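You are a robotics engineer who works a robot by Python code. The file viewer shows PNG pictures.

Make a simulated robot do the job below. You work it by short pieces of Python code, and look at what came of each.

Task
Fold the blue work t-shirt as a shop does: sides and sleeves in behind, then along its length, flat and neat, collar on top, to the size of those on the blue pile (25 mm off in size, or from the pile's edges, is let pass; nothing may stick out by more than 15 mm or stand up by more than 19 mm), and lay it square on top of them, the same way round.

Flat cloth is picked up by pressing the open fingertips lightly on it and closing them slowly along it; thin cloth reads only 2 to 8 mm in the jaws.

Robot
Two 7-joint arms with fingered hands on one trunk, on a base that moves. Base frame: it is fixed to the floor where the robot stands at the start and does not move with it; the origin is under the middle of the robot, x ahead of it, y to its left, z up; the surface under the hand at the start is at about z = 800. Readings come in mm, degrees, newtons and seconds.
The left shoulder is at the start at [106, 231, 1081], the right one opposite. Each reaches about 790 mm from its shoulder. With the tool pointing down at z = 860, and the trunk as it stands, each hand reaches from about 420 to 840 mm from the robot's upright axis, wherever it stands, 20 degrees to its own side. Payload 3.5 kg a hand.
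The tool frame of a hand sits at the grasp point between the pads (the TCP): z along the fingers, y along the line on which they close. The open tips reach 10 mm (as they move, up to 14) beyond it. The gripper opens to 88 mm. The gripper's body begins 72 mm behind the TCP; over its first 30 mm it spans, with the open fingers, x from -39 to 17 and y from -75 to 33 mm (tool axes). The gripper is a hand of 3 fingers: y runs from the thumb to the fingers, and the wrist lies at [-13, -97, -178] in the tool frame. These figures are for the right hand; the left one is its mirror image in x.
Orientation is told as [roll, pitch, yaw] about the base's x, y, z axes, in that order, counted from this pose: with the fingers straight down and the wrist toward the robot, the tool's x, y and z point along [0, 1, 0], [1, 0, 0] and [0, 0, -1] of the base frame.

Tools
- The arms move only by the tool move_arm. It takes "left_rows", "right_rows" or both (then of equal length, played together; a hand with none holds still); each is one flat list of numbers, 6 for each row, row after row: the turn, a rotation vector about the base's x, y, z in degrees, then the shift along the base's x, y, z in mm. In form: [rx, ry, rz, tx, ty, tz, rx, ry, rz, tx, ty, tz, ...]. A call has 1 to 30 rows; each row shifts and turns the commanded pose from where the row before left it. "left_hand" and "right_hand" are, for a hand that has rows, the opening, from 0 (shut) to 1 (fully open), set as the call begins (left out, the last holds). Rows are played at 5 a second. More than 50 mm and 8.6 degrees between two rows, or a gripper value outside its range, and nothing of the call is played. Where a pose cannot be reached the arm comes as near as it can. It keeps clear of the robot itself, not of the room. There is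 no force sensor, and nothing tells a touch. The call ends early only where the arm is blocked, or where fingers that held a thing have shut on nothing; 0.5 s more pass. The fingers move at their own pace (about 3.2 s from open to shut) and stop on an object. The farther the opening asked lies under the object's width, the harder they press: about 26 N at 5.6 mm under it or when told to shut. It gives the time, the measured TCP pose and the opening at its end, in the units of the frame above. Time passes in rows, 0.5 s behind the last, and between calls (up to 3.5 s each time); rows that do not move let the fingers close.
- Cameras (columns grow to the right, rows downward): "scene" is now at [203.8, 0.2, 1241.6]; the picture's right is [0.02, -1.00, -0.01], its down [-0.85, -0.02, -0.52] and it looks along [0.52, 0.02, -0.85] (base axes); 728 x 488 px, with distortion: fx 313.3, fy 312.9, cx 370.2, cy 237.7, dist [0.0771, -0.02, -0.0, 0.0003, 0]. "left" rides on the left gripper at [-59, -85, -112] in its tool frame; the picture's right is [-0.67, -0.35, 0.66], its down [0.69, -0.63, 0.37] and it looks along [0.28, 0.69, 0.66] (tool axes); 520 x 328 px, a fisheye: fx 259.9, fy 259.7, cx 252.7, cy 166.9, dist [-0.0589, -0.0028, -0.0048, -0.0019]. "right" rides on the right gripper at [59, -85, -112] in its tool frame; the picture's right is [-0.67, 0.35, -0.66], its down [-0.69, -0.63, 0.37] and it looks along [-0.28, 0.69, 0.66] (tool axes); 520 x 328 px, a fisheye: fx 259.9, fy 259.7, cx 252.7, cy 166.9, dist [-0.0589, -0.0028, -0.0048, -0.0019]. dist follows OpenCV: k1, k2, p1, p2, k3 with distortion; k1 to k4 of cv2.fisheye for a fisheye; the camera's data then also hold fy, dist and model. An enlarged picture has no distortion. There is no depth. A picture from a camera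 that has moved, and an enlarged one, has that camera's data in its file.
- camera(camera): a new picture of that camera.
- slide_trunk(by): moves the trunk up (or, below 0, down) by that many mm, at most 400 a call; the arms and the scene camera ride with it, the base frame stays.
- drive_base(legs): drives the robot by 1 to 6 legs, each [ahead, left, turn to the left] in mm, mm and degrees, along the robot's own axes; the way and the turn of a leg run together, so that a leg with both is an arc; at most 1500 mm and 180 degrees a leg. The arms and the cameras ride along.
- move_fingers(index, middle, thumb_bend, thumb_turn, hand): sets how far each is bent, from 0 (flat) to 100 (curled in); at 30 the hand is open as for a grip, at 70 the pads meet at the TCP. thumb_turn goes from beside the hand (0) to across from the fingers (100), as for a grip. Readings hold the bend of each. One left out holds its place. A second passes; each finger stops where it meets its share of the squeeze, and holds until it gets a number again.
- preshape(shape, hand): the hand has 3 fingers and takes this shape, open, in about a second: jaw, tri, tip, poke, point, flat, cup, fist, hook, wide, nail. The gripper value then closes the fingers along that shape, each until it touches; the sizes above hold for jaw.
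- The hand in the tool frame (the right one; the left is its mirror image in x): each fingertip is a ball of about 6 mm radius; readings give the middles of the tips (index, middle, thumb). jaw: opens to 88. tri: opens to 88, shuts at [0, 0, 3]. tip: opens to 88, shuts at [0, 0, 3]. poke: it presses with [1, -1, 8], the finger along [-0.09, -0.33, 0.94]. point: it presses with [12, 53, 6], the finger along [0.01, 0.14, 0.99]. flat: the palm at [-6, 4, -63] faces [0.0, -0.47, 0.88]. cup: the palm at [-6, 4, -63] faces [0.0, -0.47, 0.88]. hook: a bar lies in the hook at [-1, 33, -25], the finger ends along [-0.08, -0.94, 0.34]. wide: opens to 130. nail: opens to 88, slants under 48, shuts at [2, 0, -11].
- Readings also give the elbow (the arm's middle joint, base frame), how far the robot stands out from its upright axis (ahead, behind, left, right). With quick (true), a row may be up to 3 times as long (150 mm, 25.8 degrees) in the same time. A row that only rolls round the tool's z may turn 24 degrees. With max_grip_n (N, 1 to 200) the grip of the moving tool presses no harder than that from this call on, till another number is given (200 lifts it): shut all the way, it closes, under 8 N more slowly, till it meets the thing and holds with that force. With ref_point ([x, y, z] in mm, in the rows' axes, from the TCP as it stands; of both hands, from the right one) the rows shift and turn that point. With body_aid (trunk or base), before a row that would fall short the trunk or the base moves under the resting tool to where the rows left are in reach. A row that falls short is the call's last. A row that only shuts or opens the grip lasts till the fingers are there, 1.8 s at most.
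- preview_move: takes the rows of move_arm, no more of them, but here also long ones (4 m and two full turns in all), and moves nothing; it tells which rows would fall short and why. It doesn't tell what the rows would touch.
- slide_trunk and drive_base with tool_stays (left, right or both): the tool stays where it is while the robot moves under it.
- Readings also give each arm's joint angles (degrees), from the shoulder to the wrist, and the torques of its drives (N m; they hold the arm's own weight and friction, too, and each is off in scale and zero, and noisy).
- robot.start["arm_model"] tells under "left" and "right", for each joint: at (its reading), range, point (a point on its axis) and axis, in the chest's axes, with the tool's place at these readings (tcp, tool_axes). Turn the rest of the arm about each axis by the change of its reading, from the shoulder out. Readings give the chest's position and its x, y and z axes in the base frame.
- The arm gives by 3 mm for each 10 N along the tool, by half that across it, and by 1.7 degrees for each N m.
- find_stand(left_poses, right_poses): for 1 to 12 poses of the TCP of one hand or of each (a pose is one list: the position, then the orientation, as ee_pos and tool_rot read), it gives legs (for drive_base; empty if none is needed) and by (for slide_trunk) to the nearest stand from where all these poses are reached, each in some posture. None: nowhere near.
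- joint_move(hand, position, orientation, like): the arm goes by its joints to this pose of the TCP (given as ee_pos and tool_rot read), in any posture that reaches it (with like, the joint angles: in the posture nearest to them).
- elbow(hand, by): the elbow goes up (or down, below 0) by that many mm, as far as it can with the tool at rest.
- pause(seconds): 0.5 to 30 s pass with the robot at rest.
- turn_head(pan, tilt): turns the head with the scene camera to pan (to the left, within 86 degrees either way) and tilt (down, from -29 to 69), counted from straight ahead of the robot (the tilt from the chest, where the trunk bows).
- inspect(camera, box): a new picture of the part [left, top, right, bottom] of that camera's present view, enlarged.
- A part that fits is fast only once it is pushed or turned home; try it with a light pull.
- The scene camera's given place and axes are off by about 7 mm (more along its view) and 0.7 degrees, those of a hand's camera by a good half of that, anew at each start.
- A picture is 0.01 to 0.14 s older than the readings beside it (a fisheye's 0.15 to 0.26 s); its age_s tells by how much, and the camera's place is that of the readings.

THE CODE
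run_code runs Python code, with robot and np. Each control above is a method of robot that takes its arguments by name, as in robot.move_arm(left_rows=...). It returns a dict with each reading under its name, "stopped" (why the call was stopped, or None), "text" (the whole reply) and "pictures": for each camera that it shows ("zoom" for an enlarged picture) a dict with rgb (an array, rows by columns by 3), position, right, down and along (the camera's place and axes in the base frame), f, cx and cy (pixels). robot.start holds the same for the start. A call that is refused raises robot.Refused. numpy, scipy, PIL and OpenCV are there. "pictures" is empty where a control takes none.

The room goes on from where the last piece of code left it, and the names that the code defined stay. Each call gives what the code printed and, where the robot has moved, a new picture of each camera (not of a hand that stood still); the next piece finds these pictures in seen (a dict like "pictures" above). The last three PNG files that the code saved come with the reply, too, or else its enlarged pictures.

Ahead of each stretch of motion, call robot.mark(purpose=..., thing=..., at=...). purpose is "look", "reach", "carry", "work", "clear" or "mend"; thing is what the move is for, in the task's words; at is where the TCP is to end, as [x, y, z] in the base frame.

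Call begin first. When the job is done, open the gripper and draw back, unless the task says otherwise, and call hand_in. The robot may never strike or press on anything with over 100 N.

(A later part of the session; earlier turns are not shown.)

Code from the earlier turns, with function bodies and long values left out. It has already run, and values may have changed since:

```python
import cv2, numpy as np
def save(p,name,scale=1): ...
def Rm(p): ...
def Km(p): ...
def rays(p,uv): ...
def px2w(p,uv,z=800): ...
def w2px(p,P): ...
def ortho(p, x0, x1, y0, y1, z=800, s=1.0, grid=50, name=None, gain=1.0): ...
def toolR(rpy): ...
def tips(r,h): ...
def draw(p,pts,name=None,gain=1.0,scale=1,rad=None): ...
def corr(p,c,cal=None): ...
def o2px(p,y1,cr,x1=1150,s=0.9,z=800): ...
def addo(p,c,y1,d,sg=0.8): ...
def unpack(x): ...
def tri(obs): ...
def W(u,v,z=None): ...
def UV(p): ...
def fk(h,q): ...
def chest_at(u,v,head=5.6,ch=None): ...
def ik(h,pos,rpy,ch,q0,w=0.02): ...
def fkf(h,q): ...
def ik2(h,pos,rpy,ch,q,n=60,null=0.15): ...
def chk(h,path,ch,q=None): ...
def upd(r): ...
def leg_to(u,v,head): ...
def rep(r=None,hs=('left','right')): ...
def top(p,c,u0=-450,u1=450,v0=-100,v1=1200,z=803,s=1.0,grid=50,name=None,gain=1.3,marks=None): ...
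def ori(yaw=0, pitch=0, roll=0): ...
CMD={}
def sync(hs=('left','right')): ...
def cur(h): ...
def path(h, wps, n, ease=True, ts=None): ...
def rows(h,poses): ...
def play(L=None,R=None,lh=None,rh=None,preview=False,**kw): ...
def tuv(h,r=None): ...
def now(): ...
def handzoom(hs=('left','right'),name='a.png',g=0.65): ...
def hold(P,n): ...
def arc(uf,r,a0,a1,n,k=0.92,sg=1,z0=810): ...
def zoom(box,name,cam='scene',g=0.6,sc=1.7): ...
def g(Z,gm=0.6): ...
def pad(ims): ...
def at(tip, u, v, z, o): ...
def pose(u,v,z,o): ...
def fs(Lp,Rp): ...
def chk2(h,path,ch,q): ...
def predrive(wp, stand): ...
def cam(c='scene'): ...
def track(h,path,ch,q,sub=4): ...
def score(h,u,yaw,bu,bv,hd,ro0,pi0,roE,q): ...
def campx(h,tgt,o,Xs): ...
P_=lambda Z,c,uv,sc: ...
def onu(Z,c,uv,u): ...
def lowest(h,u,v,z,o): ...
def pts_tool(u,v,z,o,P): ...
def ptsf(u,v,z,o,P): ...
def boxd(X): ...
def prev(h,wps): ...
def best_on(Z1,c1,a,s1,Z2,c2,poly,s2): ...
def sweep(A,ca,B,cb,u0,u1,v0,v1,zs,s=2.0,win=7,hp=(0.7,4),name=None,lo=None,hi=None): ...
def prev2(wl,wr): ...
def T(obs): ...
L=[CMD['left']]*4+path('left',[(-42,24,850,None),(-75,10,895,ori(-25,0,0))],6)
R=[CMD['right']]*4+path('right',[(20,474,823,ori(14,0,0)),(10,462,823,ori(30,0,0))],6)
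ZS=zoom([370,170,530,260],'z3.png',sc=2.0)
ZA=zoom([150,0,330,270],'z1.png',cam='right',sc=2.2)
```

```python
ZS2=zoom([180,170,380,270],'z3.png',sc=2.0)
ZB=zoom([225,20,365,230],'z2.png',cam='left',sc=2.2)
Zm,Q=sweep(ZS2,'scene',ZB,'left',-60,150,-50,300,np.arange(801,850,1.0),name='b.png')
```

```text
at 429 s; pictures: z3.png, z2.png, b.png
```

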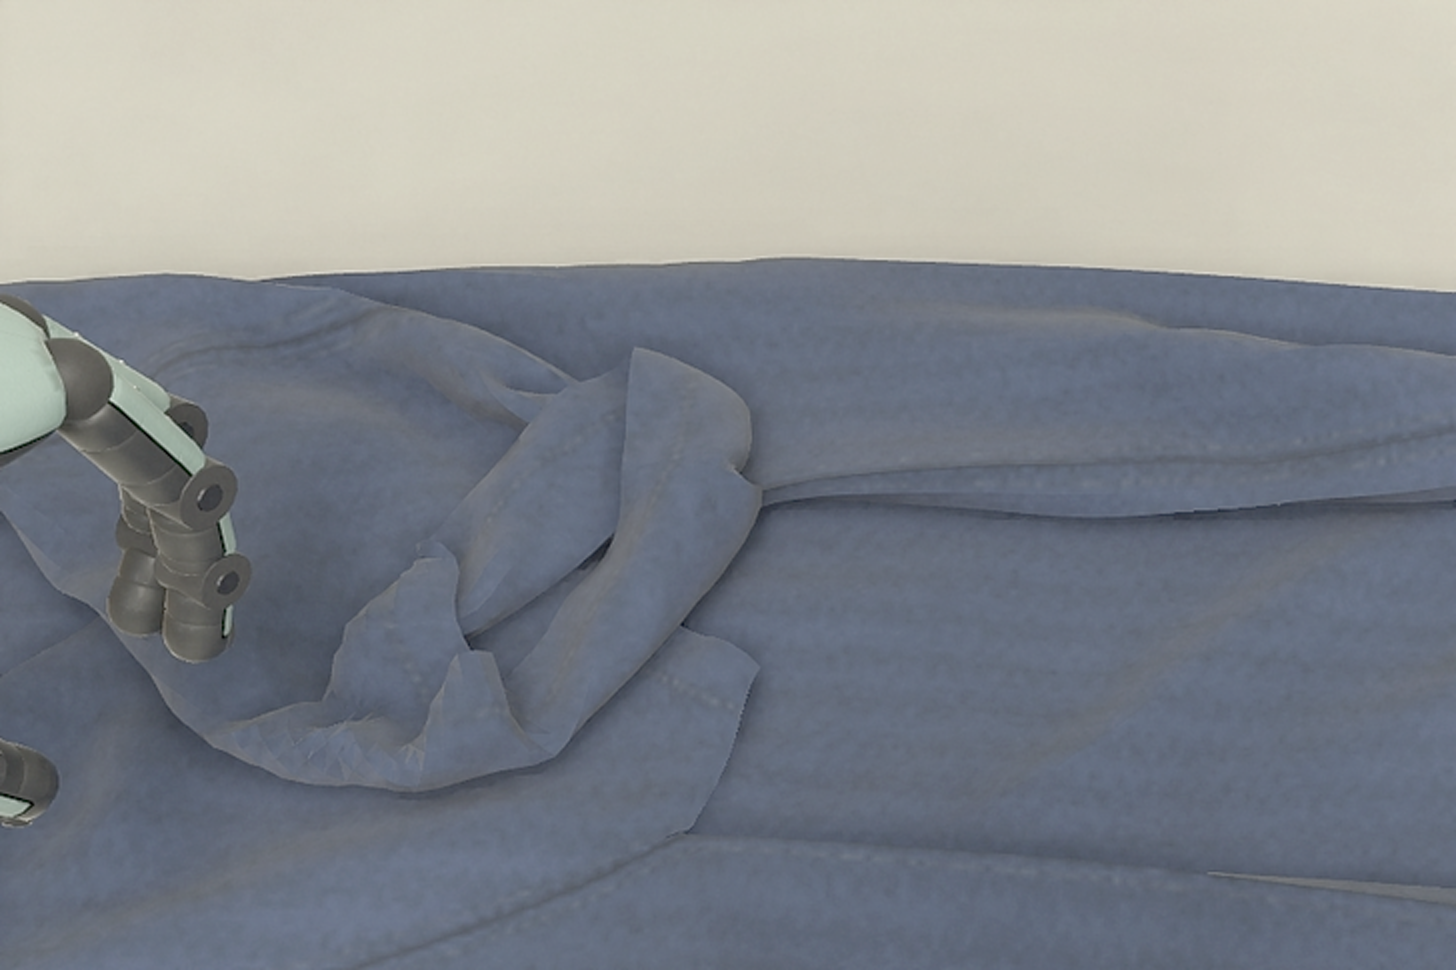

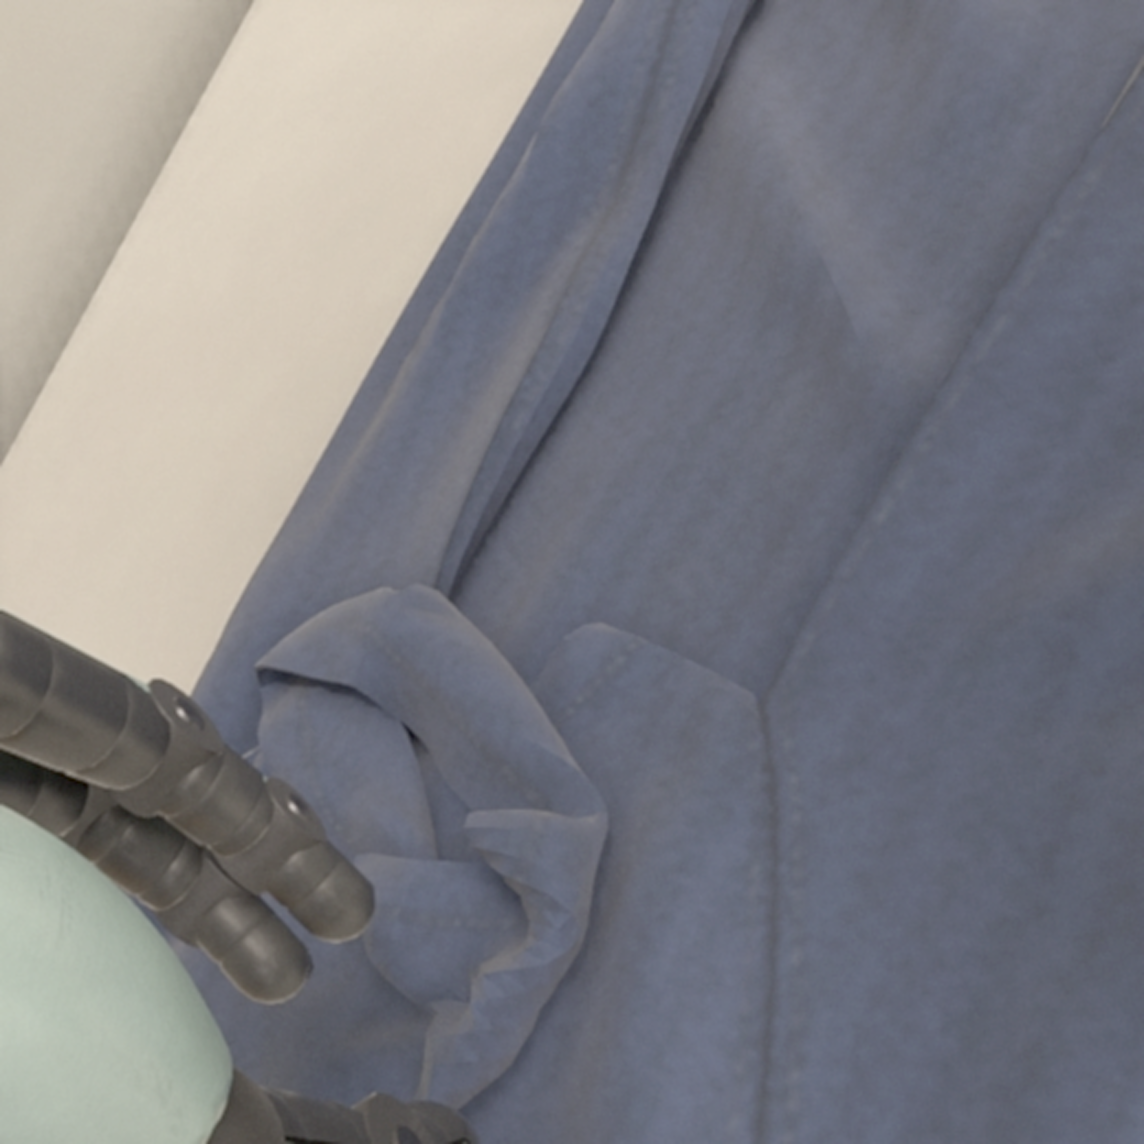

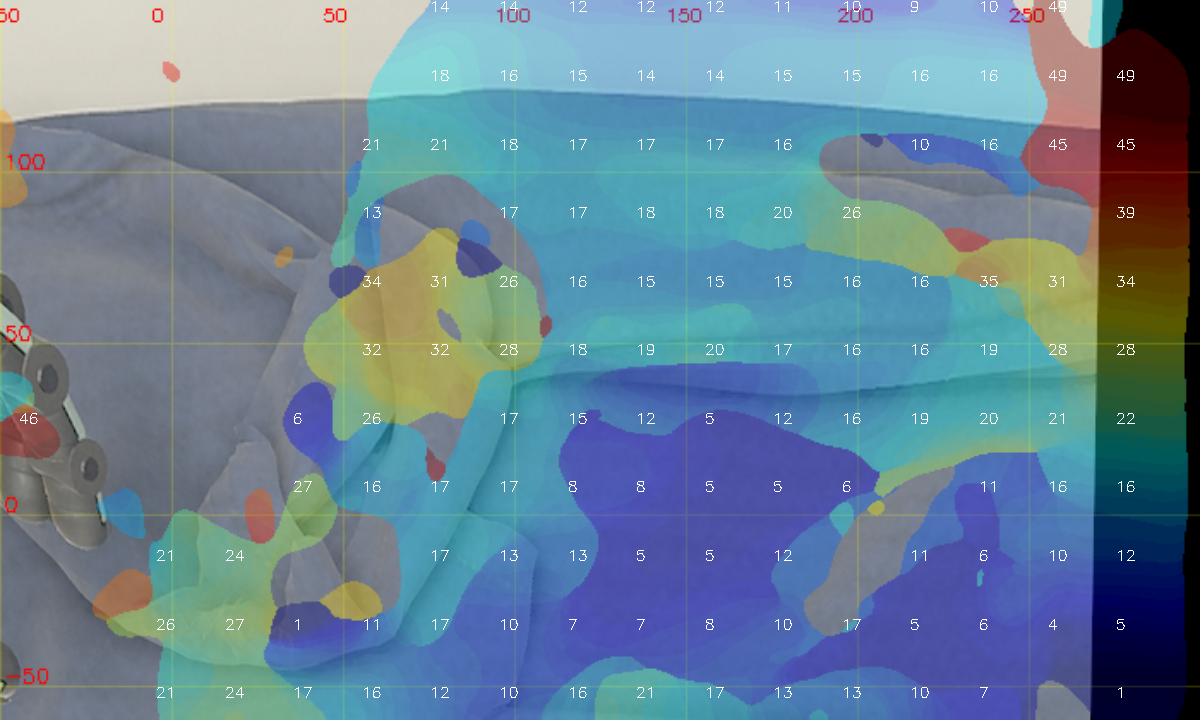

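```python
T([P_(ZS2,'scene',(445,557),2),P_(ZB,'left',(357,858),2.2)])
T([P_(ZS2,'scene',(634,347),2),P_(ZB,'left',(257,667),2.2)])
T([P_(ZS2,'scene',(475,651),2),P_(ZB,'left',(467,818),2.2)])
T([P_(ZS2,'scene',(555,755),2),P_(ZB,'left',(607,815),2.2)])
T([P_(ZS2,'scene',(608,540),2),P_(ZB,'left',(403,722),2.2)])
T([P_(ZS2,'scene',(330,697),2),P_(ZB,'left',(428,1003),2.2)])
o=ori(60,0,0)
wp=[(20,452,850,ori(38,0,0)),(105,330,858,o),(112,305,838,o),(104,300,830,o)]
wp2=[(70,300,827,o),(35,305,822,o),(10,320,819,o),(14,380,818,o),(12,440,817,o),(5,500,817,o),(5,515,845,o)]
print(prev('right',wp+wp2))
robot.mark(purpose='work',thing='far flap: comb its turned-back seam edge flat',at=W(5,515,845).tolist())
r=play(None,path('right',wp,10))
r=play(None,path('right',wp2[:3],8))
ZS=zoom([270,170,530,280],'z3.png',sc=2.0)
ZA=zoom([100,60,380,328],'z1.png',cam='right',sc=2.0)
```

```text
[12.4 31.8] 827.2 [0.2, 0.2]
[74.4 65.5] 833.0 [0.2, 0.2]
[-20.   48.7] 835.1 [0.4, 0.4]
[-33.2  63.2] 812.6 [0.0, 0.0]
[22.8 66.3] 822.8 [1.2, 1.2]
[-21.8  11.5] 820.5 [1.0, 1.0]
every row is in reach
t 432.3 stopped None base [-528.7  247.3] 6.0 chest 1065.3
  right [104.  299.1] 830.4 [0.2, 0.0, 65.5] w 28.4 q [84.9, 43.5, -64.4, 76.0, 105.3, -61.9, 3.1] tq [15.86, 6.52, 4.41, 0.63, 0.16, 0.31, 0.0]
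   right meas-cmd [-0.1  0.9  0.4] tips [[5.0, 19.3, 3.3], [-8.6, 19.1, 3.7], [0.0, -20.2, 2.1]]
t 434.3 stopped None base [-528.7  247.3] 6.0 chest 1065.3
  right [  9.6 320.1] 819.4 [0.0, -0.1, 65.5] w 28.4 q [78.8, 57.0, -66.2, 104.7, 92.6, -57.7, 21.1] tq [12.75, 6.67, 4.42, 0.68, 0.08, 0.26, -0.01]
   right meas-cmd [-0.4 -0.1  0.4] tips [[5.0, 19.3, 3.3], [-8.6, 19.1, 3.7], [0.0, -20.2, 2.1]]
at 435 s; pictures: scene, right, z3.png, z1.png
```

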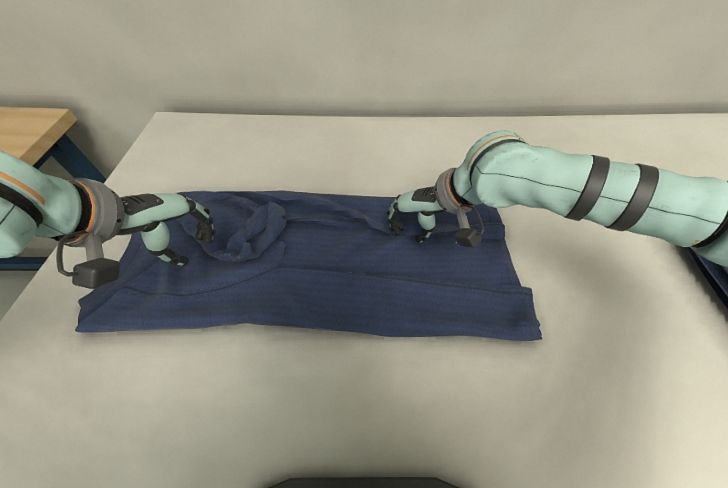

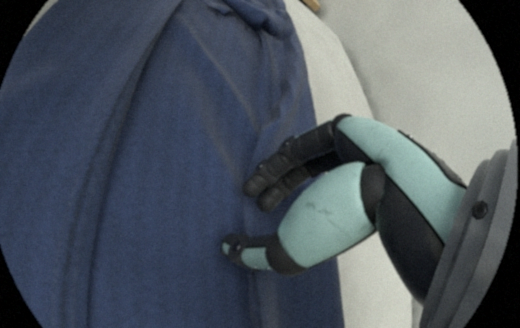

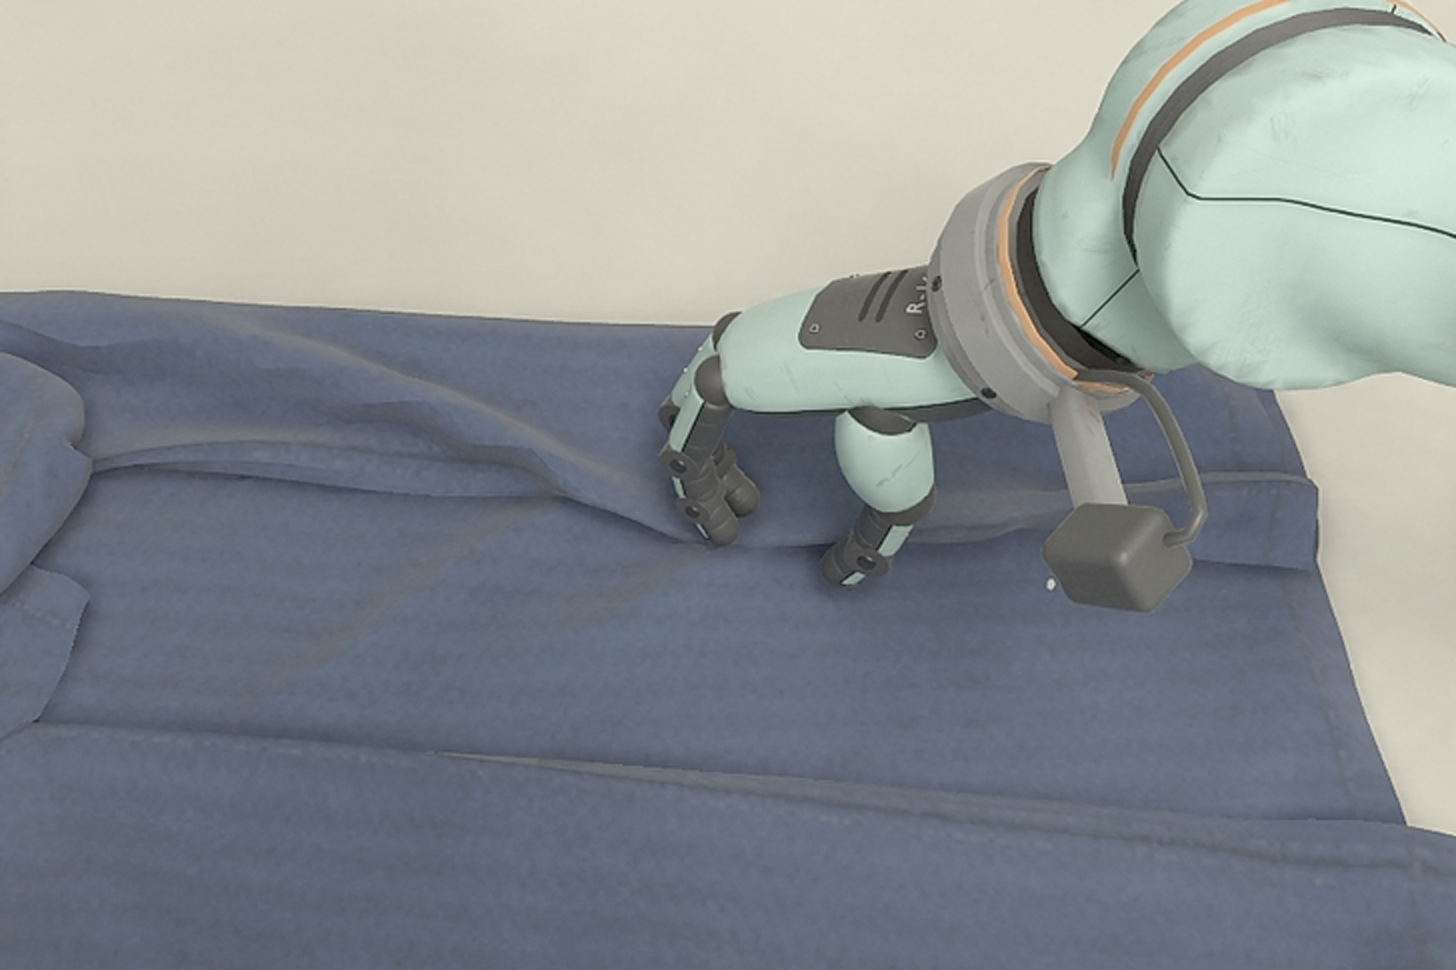

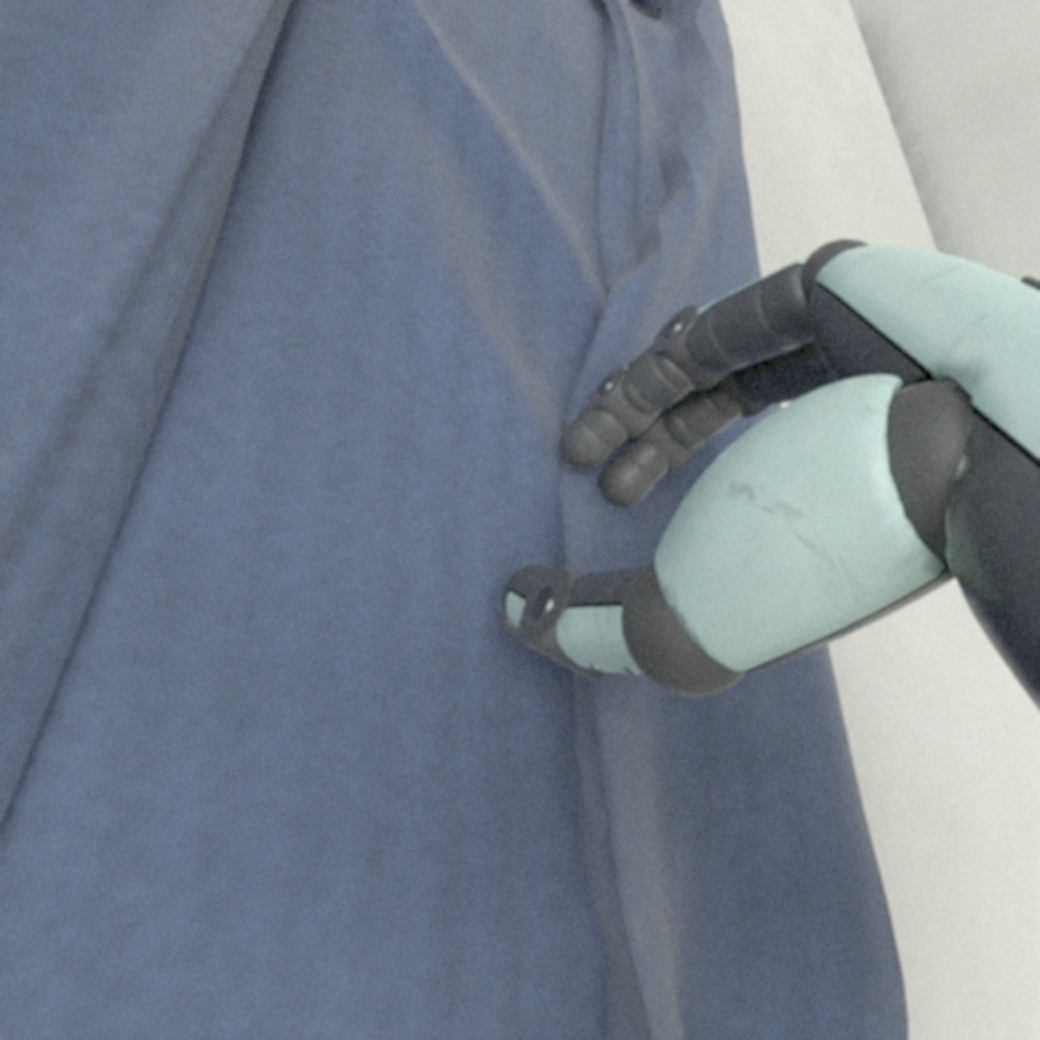

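```python
o=ori(88,0,0)
wp=[(22,345,820,ori(78,0,0)),(26,390,820,o),(22,435,819,o),(8,462,818,o),(-22,470,818,o),(-30,470,850,o)]
print(prev('right',wp))
robot.mark(purpose='work',thing='far flap: comb its seam edge flat to the hem',at=W(-30,470,850).tolist())
r=play(None,path('right',wp,14))
ZS=zoom([270,170,530,280],'z3.png',sc=2.0)
ZA=zoom([180,60,460,328],'z1.png',cam='right',sc=2.0)
```

```text
every row is in reach
t 438.3 stopped None base [-528.7  247.3] 6.0 chest 1065.6
  right [-29.8 469.3] 849.8 [0.1, -0.2, 93.3] w 28.3 q [66.7, 76.4, -52.5, 102.4, 136.5, -74.5, -33.9] tq [10.96, 9.0, 4.34, 0.17, 0.25, 0.32, 0.04]
   right meas-cmd [ 0.1  0.7 -0.2] tips [[5.0, 19.3, 3.3], [-8.6, 19.1, 3.7], [0.0, -20.2, 2.1]]
at 438 s; pictures: scene, right, z3.png, z1.png
```

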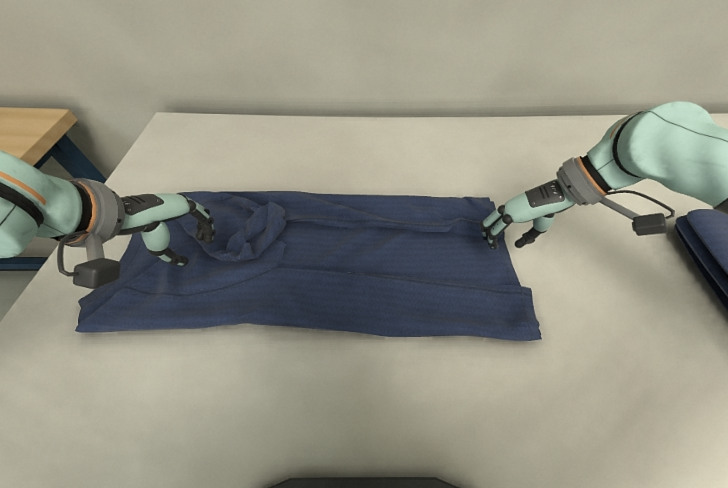

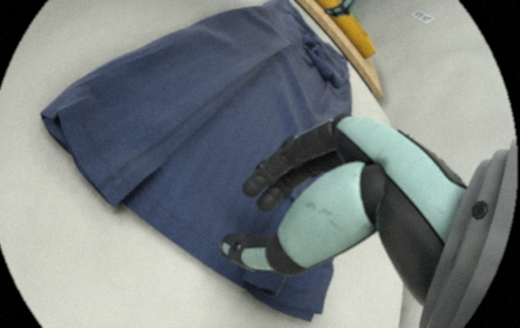

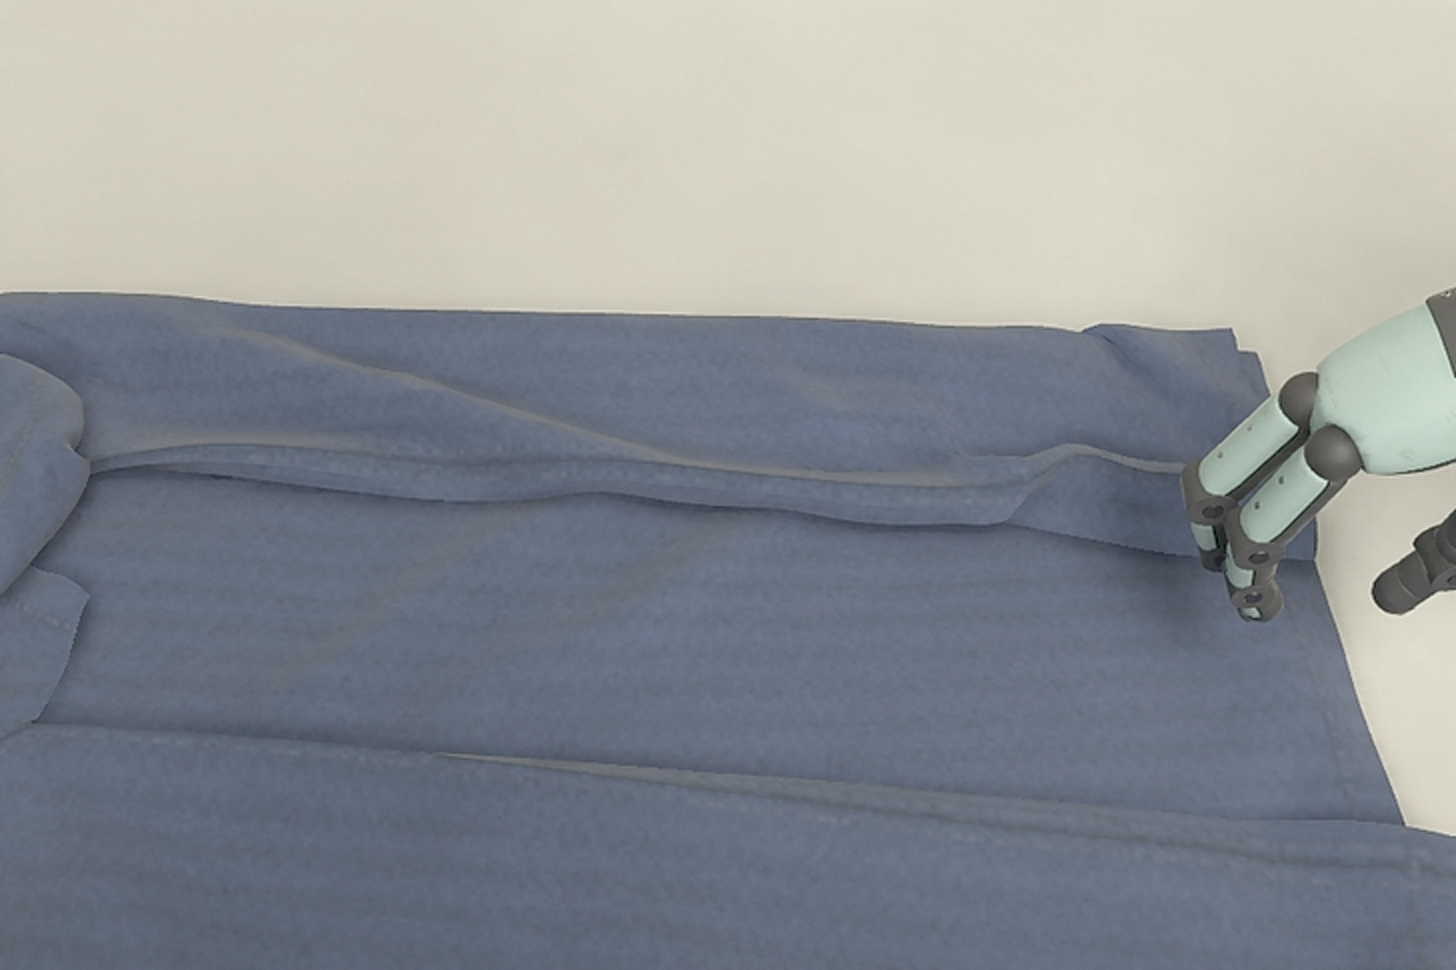

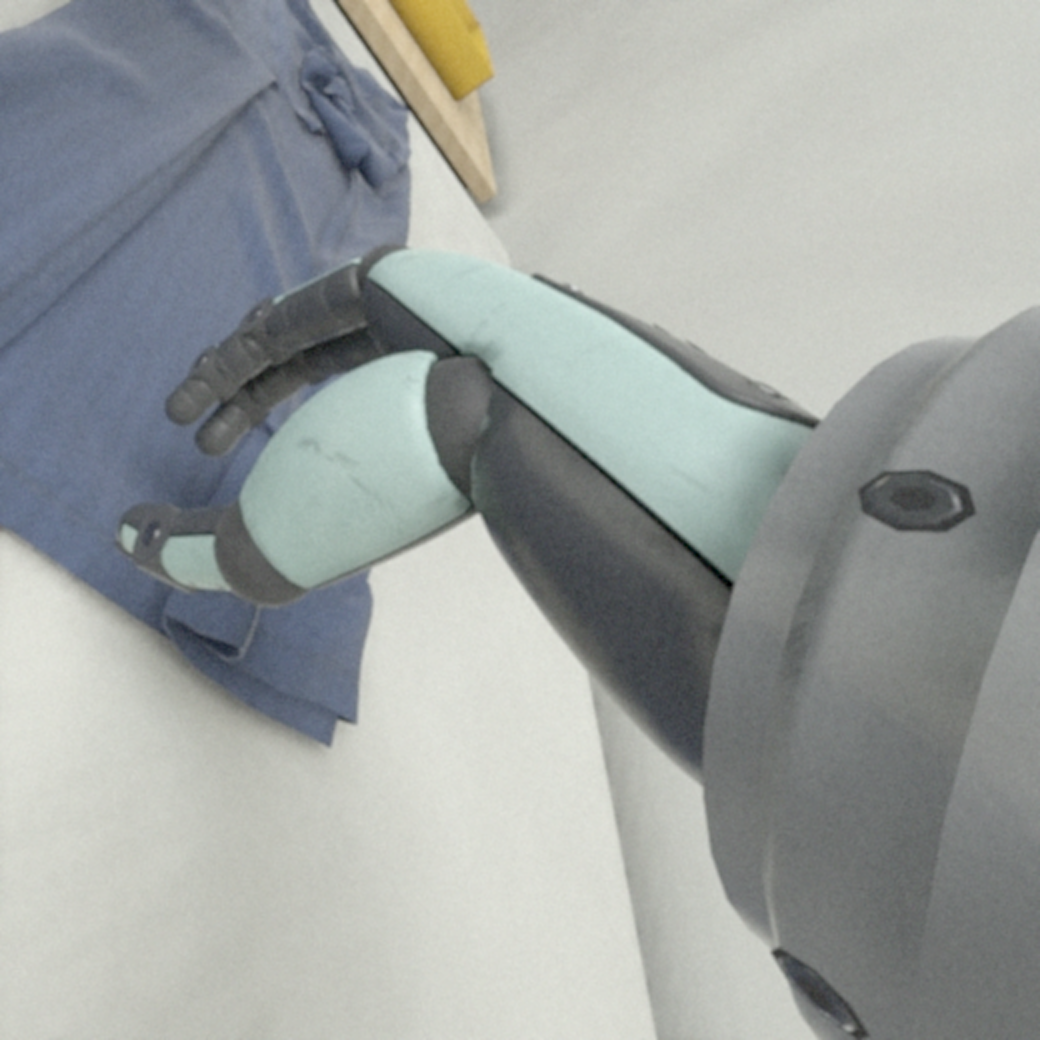

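```python
ZA=zoom([225,240,345,328],'z1.png',cam='right',sc=2.2)
ZS=zoom([420,185,520,255],'z3.png',sc=2.0)
ZL_=zoom([300,0,400,100],'z2.png',cam='left',sc=2.2)
```

```text
at 438 s; pictures: z1.png, z3.png, z2.png
```

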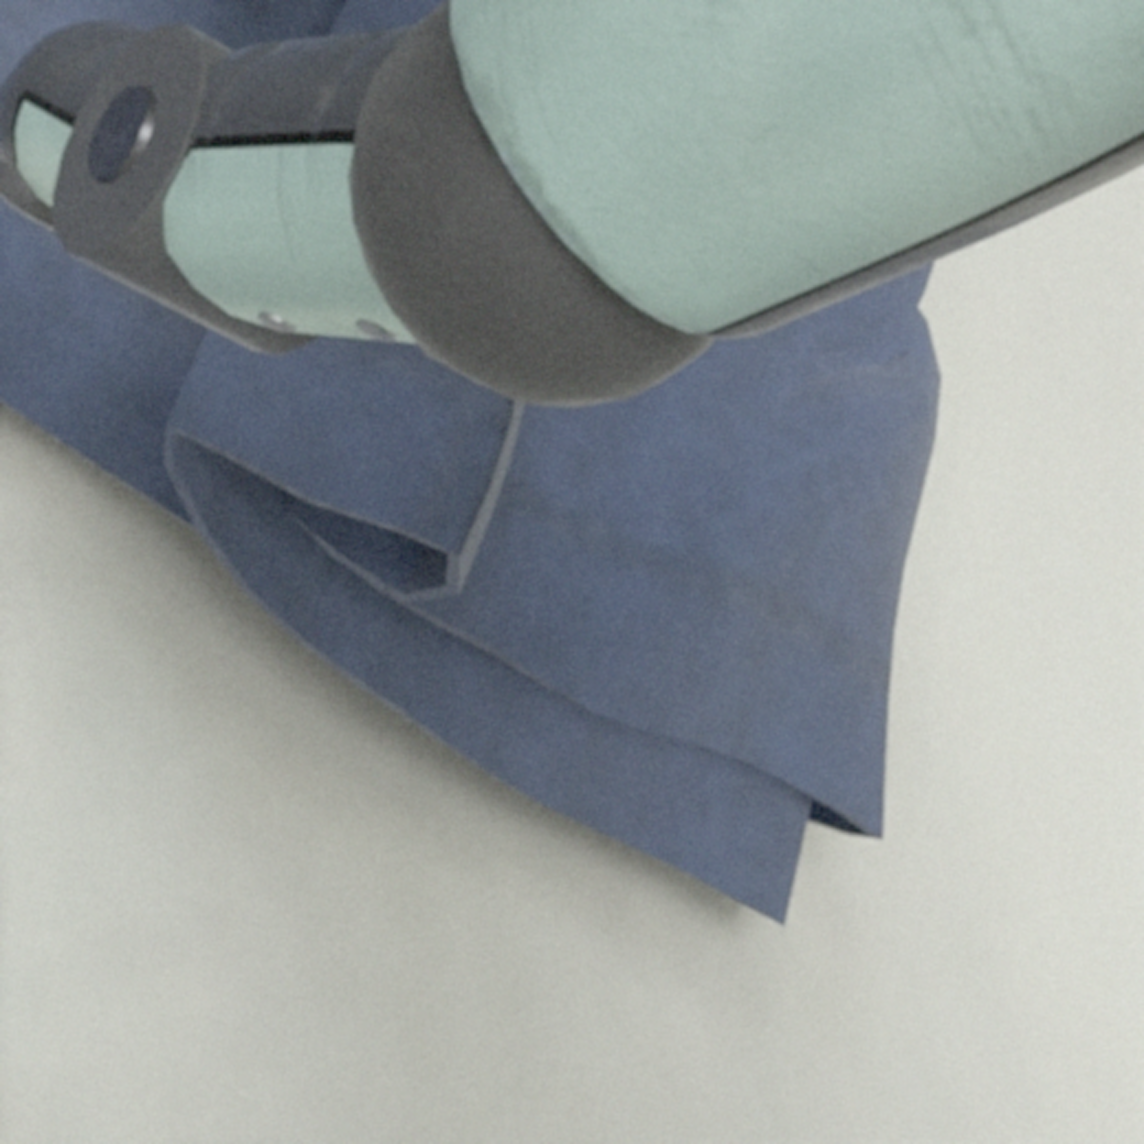

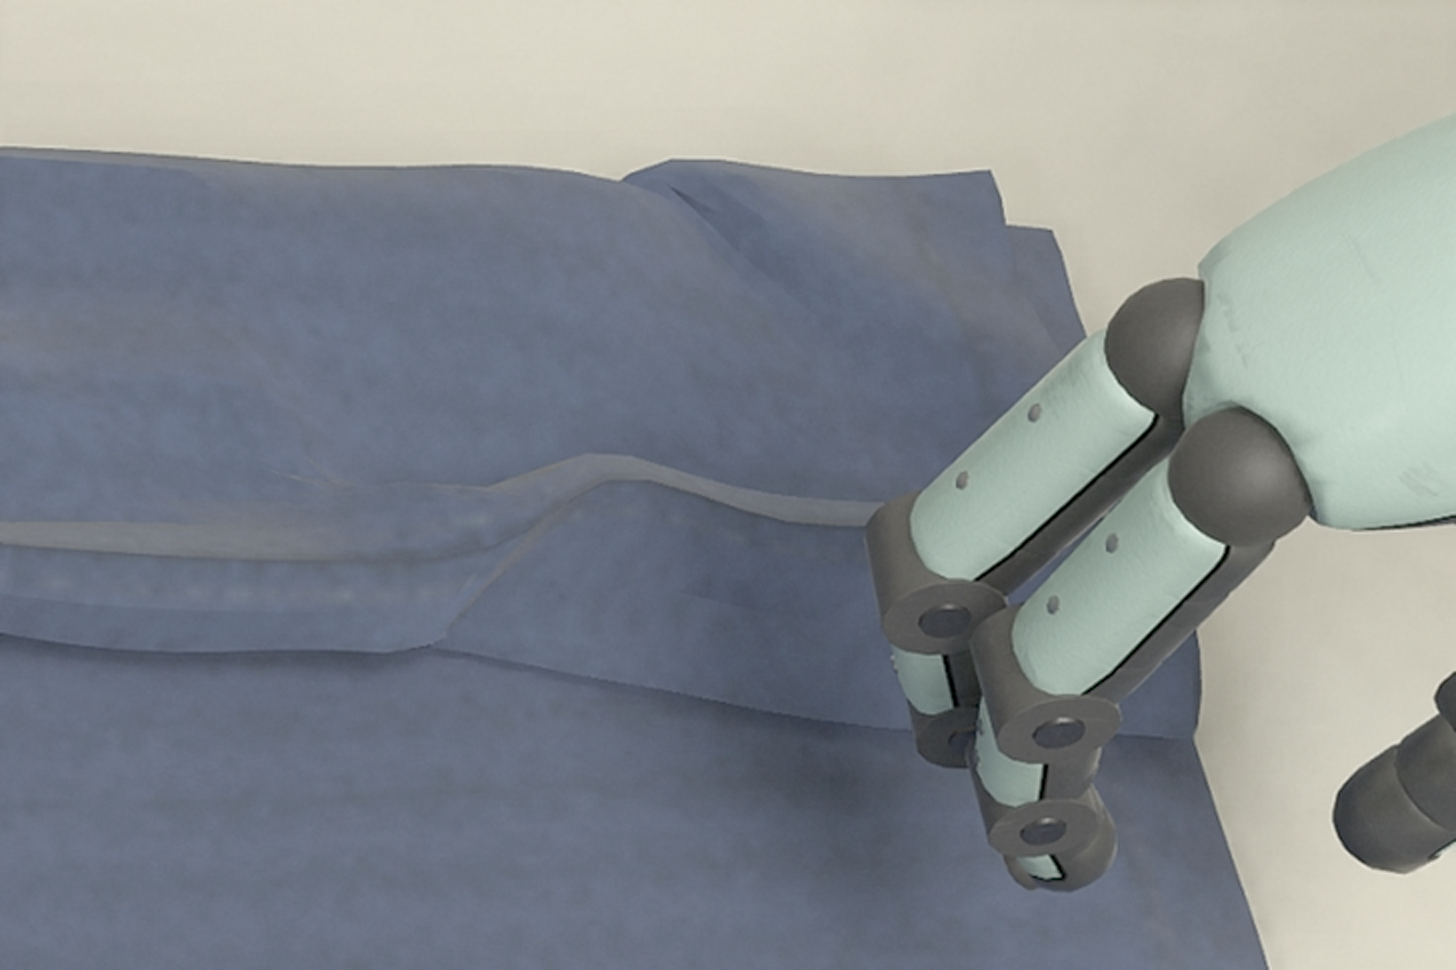

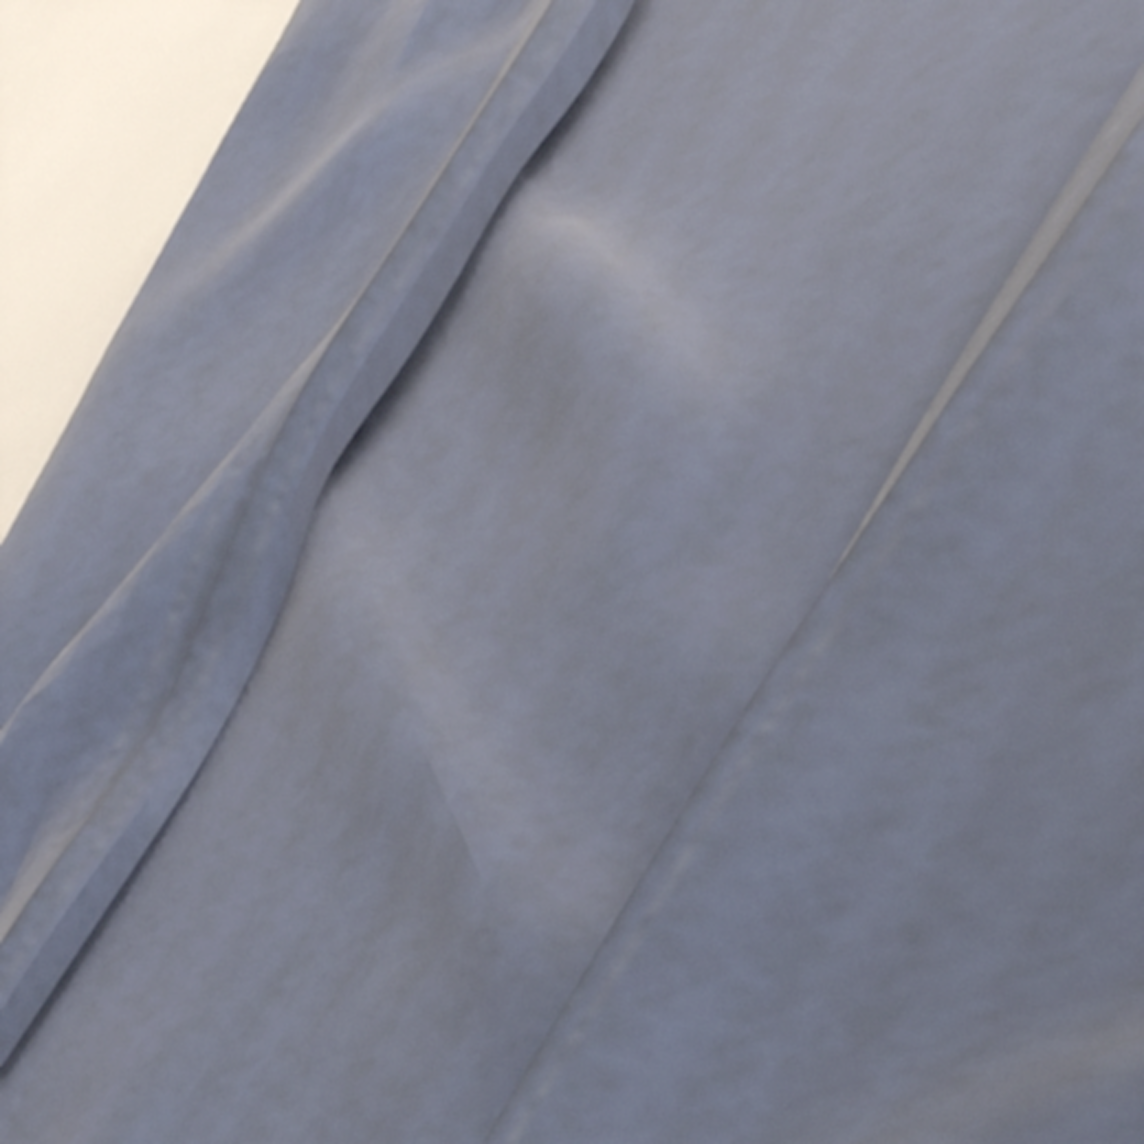

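```python
o=ori(80,0,0)
robot.mark(purpose='work',thing='far flap: comb the hem corner flat',at=W(88,463,840).tolist())
ZAold=ZA
r=play(None,path('right',[(30,466,858,ori(84,0,0)),(86,463,840,o)],6))
ZS=zoom([420,175,520,245],'z3.png',sc=2.0)
ZA=zoom([110,150,290,328],'z1.png',cam='right',sc=2.2)
```

```text
t 440.1 stopped None base [-528.7  247.3] 6.0 chest 1065.3
  right [ 86.1 462.2] 840.4 [-0.1, 0.1, 85.7] w 28.3 q [77.4, 59.1, -56.7, 71.3, 135.7, -80.8, -35.8] tq [13.75, 9.22, 4.21, 0.83, 0.24, 0.39, 0.01]
   right meas-cmd [0.  0.8 0.4] tips [[5.0, 19.3, 3.3], [-8.6, 19.1, 3.7], [0.0, -20.2, 2.1]]
at 440 s; pictures: scene, right, z3.png, z1.png
```

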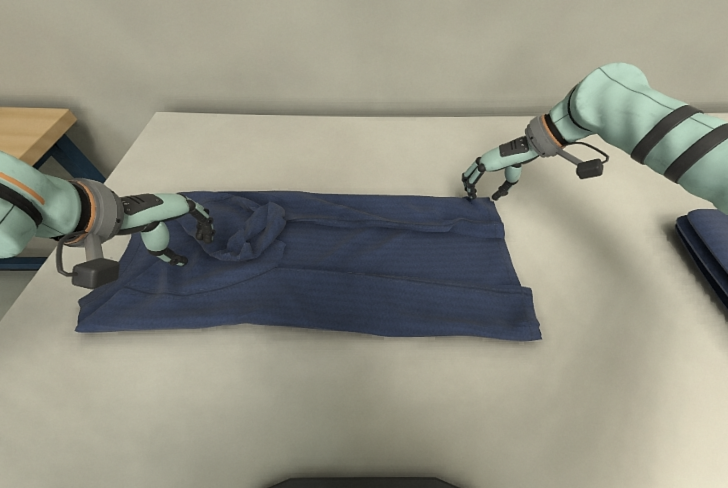

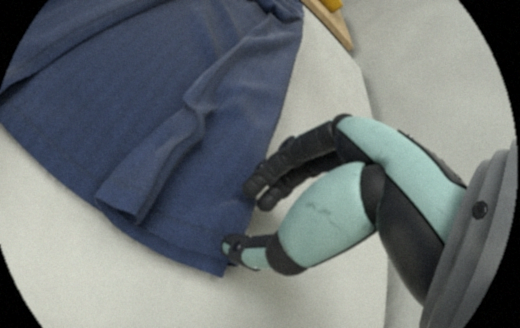

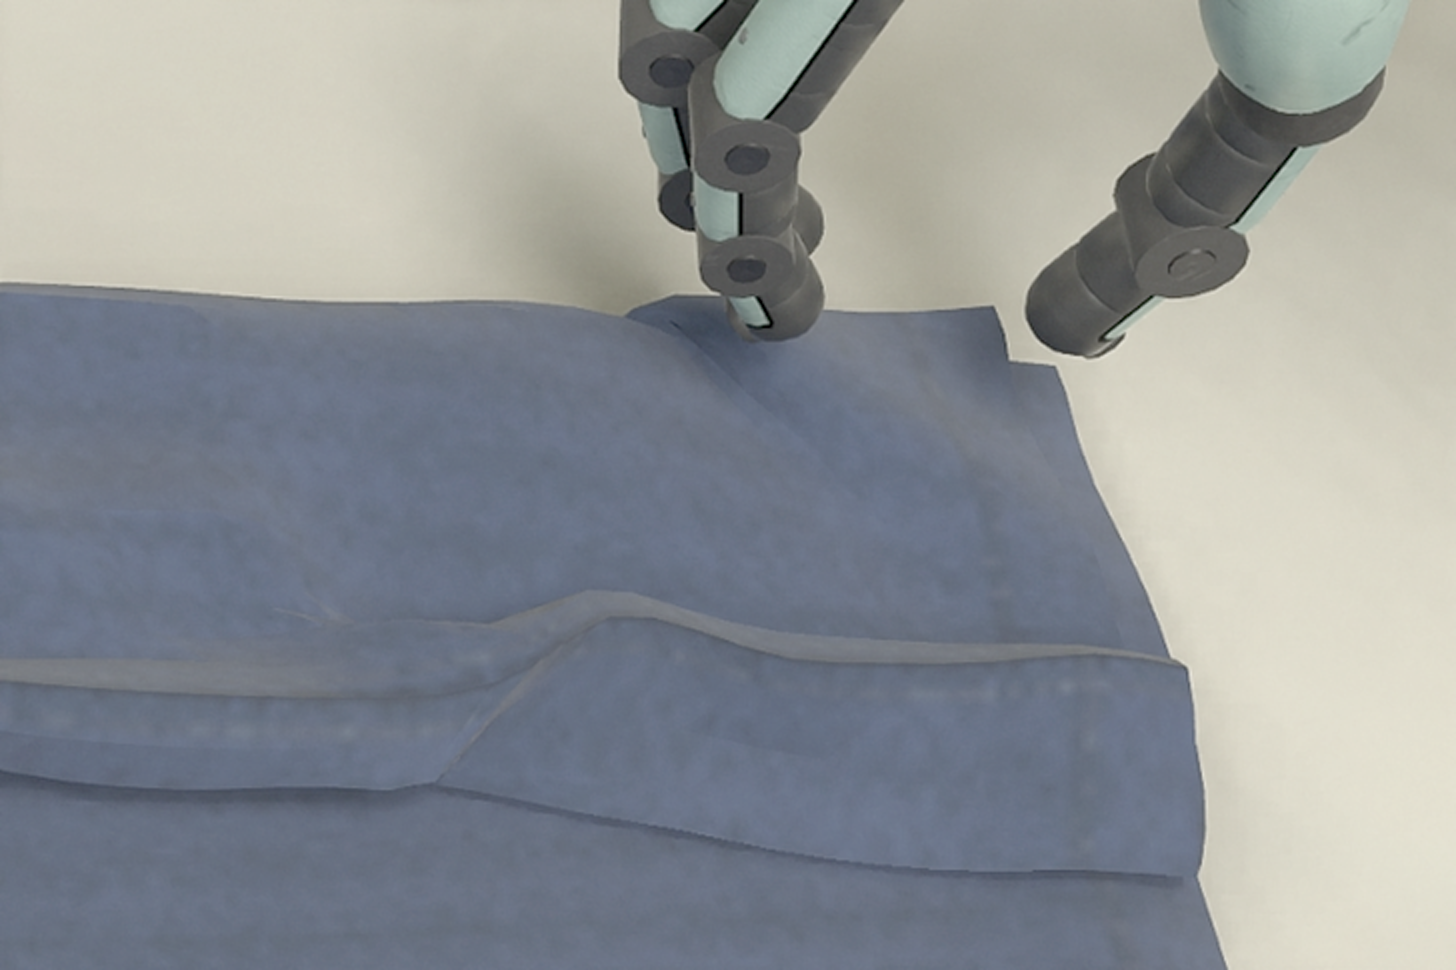

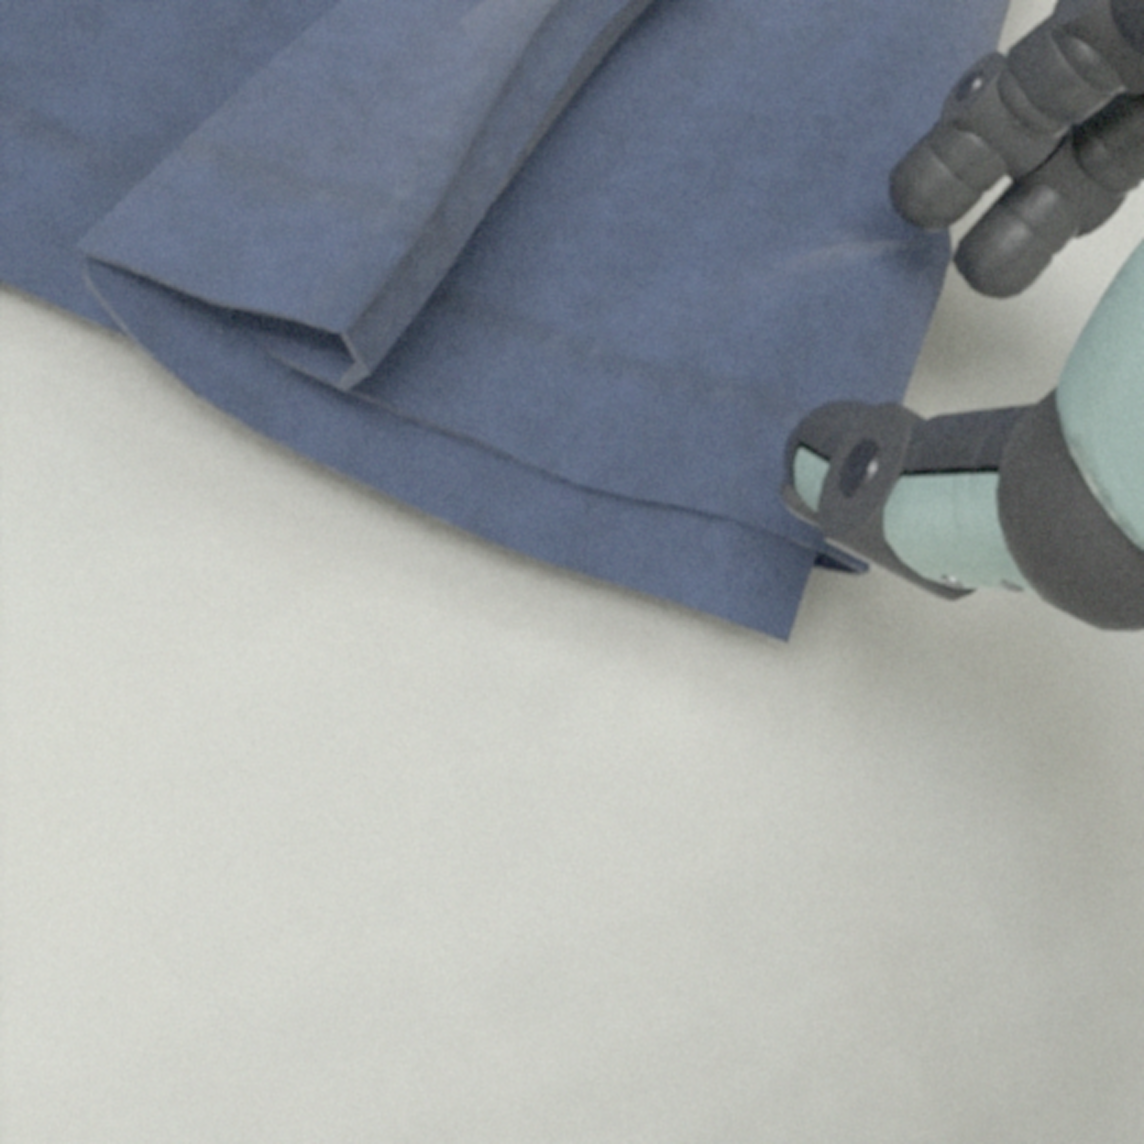

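```python
T([P_(ZS,'scene',(1188,667),2),P_(ZA,'right',(342,335),2.2)])
T([P_(ZAold,'right',(455,590),2.2),P_(ZA,'right',(367,372),2.2)])
T([P_(ZAold,'right',(408,596),2.2),P_(ZA,'right',(343,388),2.2)])
T([P_(ZS,'scene',(1056,366),2),P_(ZA,'right',(788,640),2.2)])
T([P_(ZS,'scene',(994,306),2),P_(ZA,'right',(868,570),2.2)])
T([P_(ZAold,'right',(178,436),2.2),P_(ZA,'right',(85,255),2.2)])
ZA2=zoom([90,40,290,240],'z1.png',cam='right',sc=2.2)
Zm,Q=sweep(ZS,'scene',ZA2,'right',-10,115,360,500,np.arange(801,840,1.0),name='b.png',win=5)
```

```text
[ 32.7 488.2] 824.1 [0.3, 0.3]
[ 36.9 488.3] 820.1 [0.9, 0.9]
[ 36.6 489. ] 814.8 [1.0, 1.0]
[101.5 491.8] 808.5 [0.4, 0.4]
[105.9 481.8] 815.9 [0.3, 0.3]
[  9.6 487.8] 811.8 [0.7, 0.7]
at 440 s; pictures: z1.png, b.png
```

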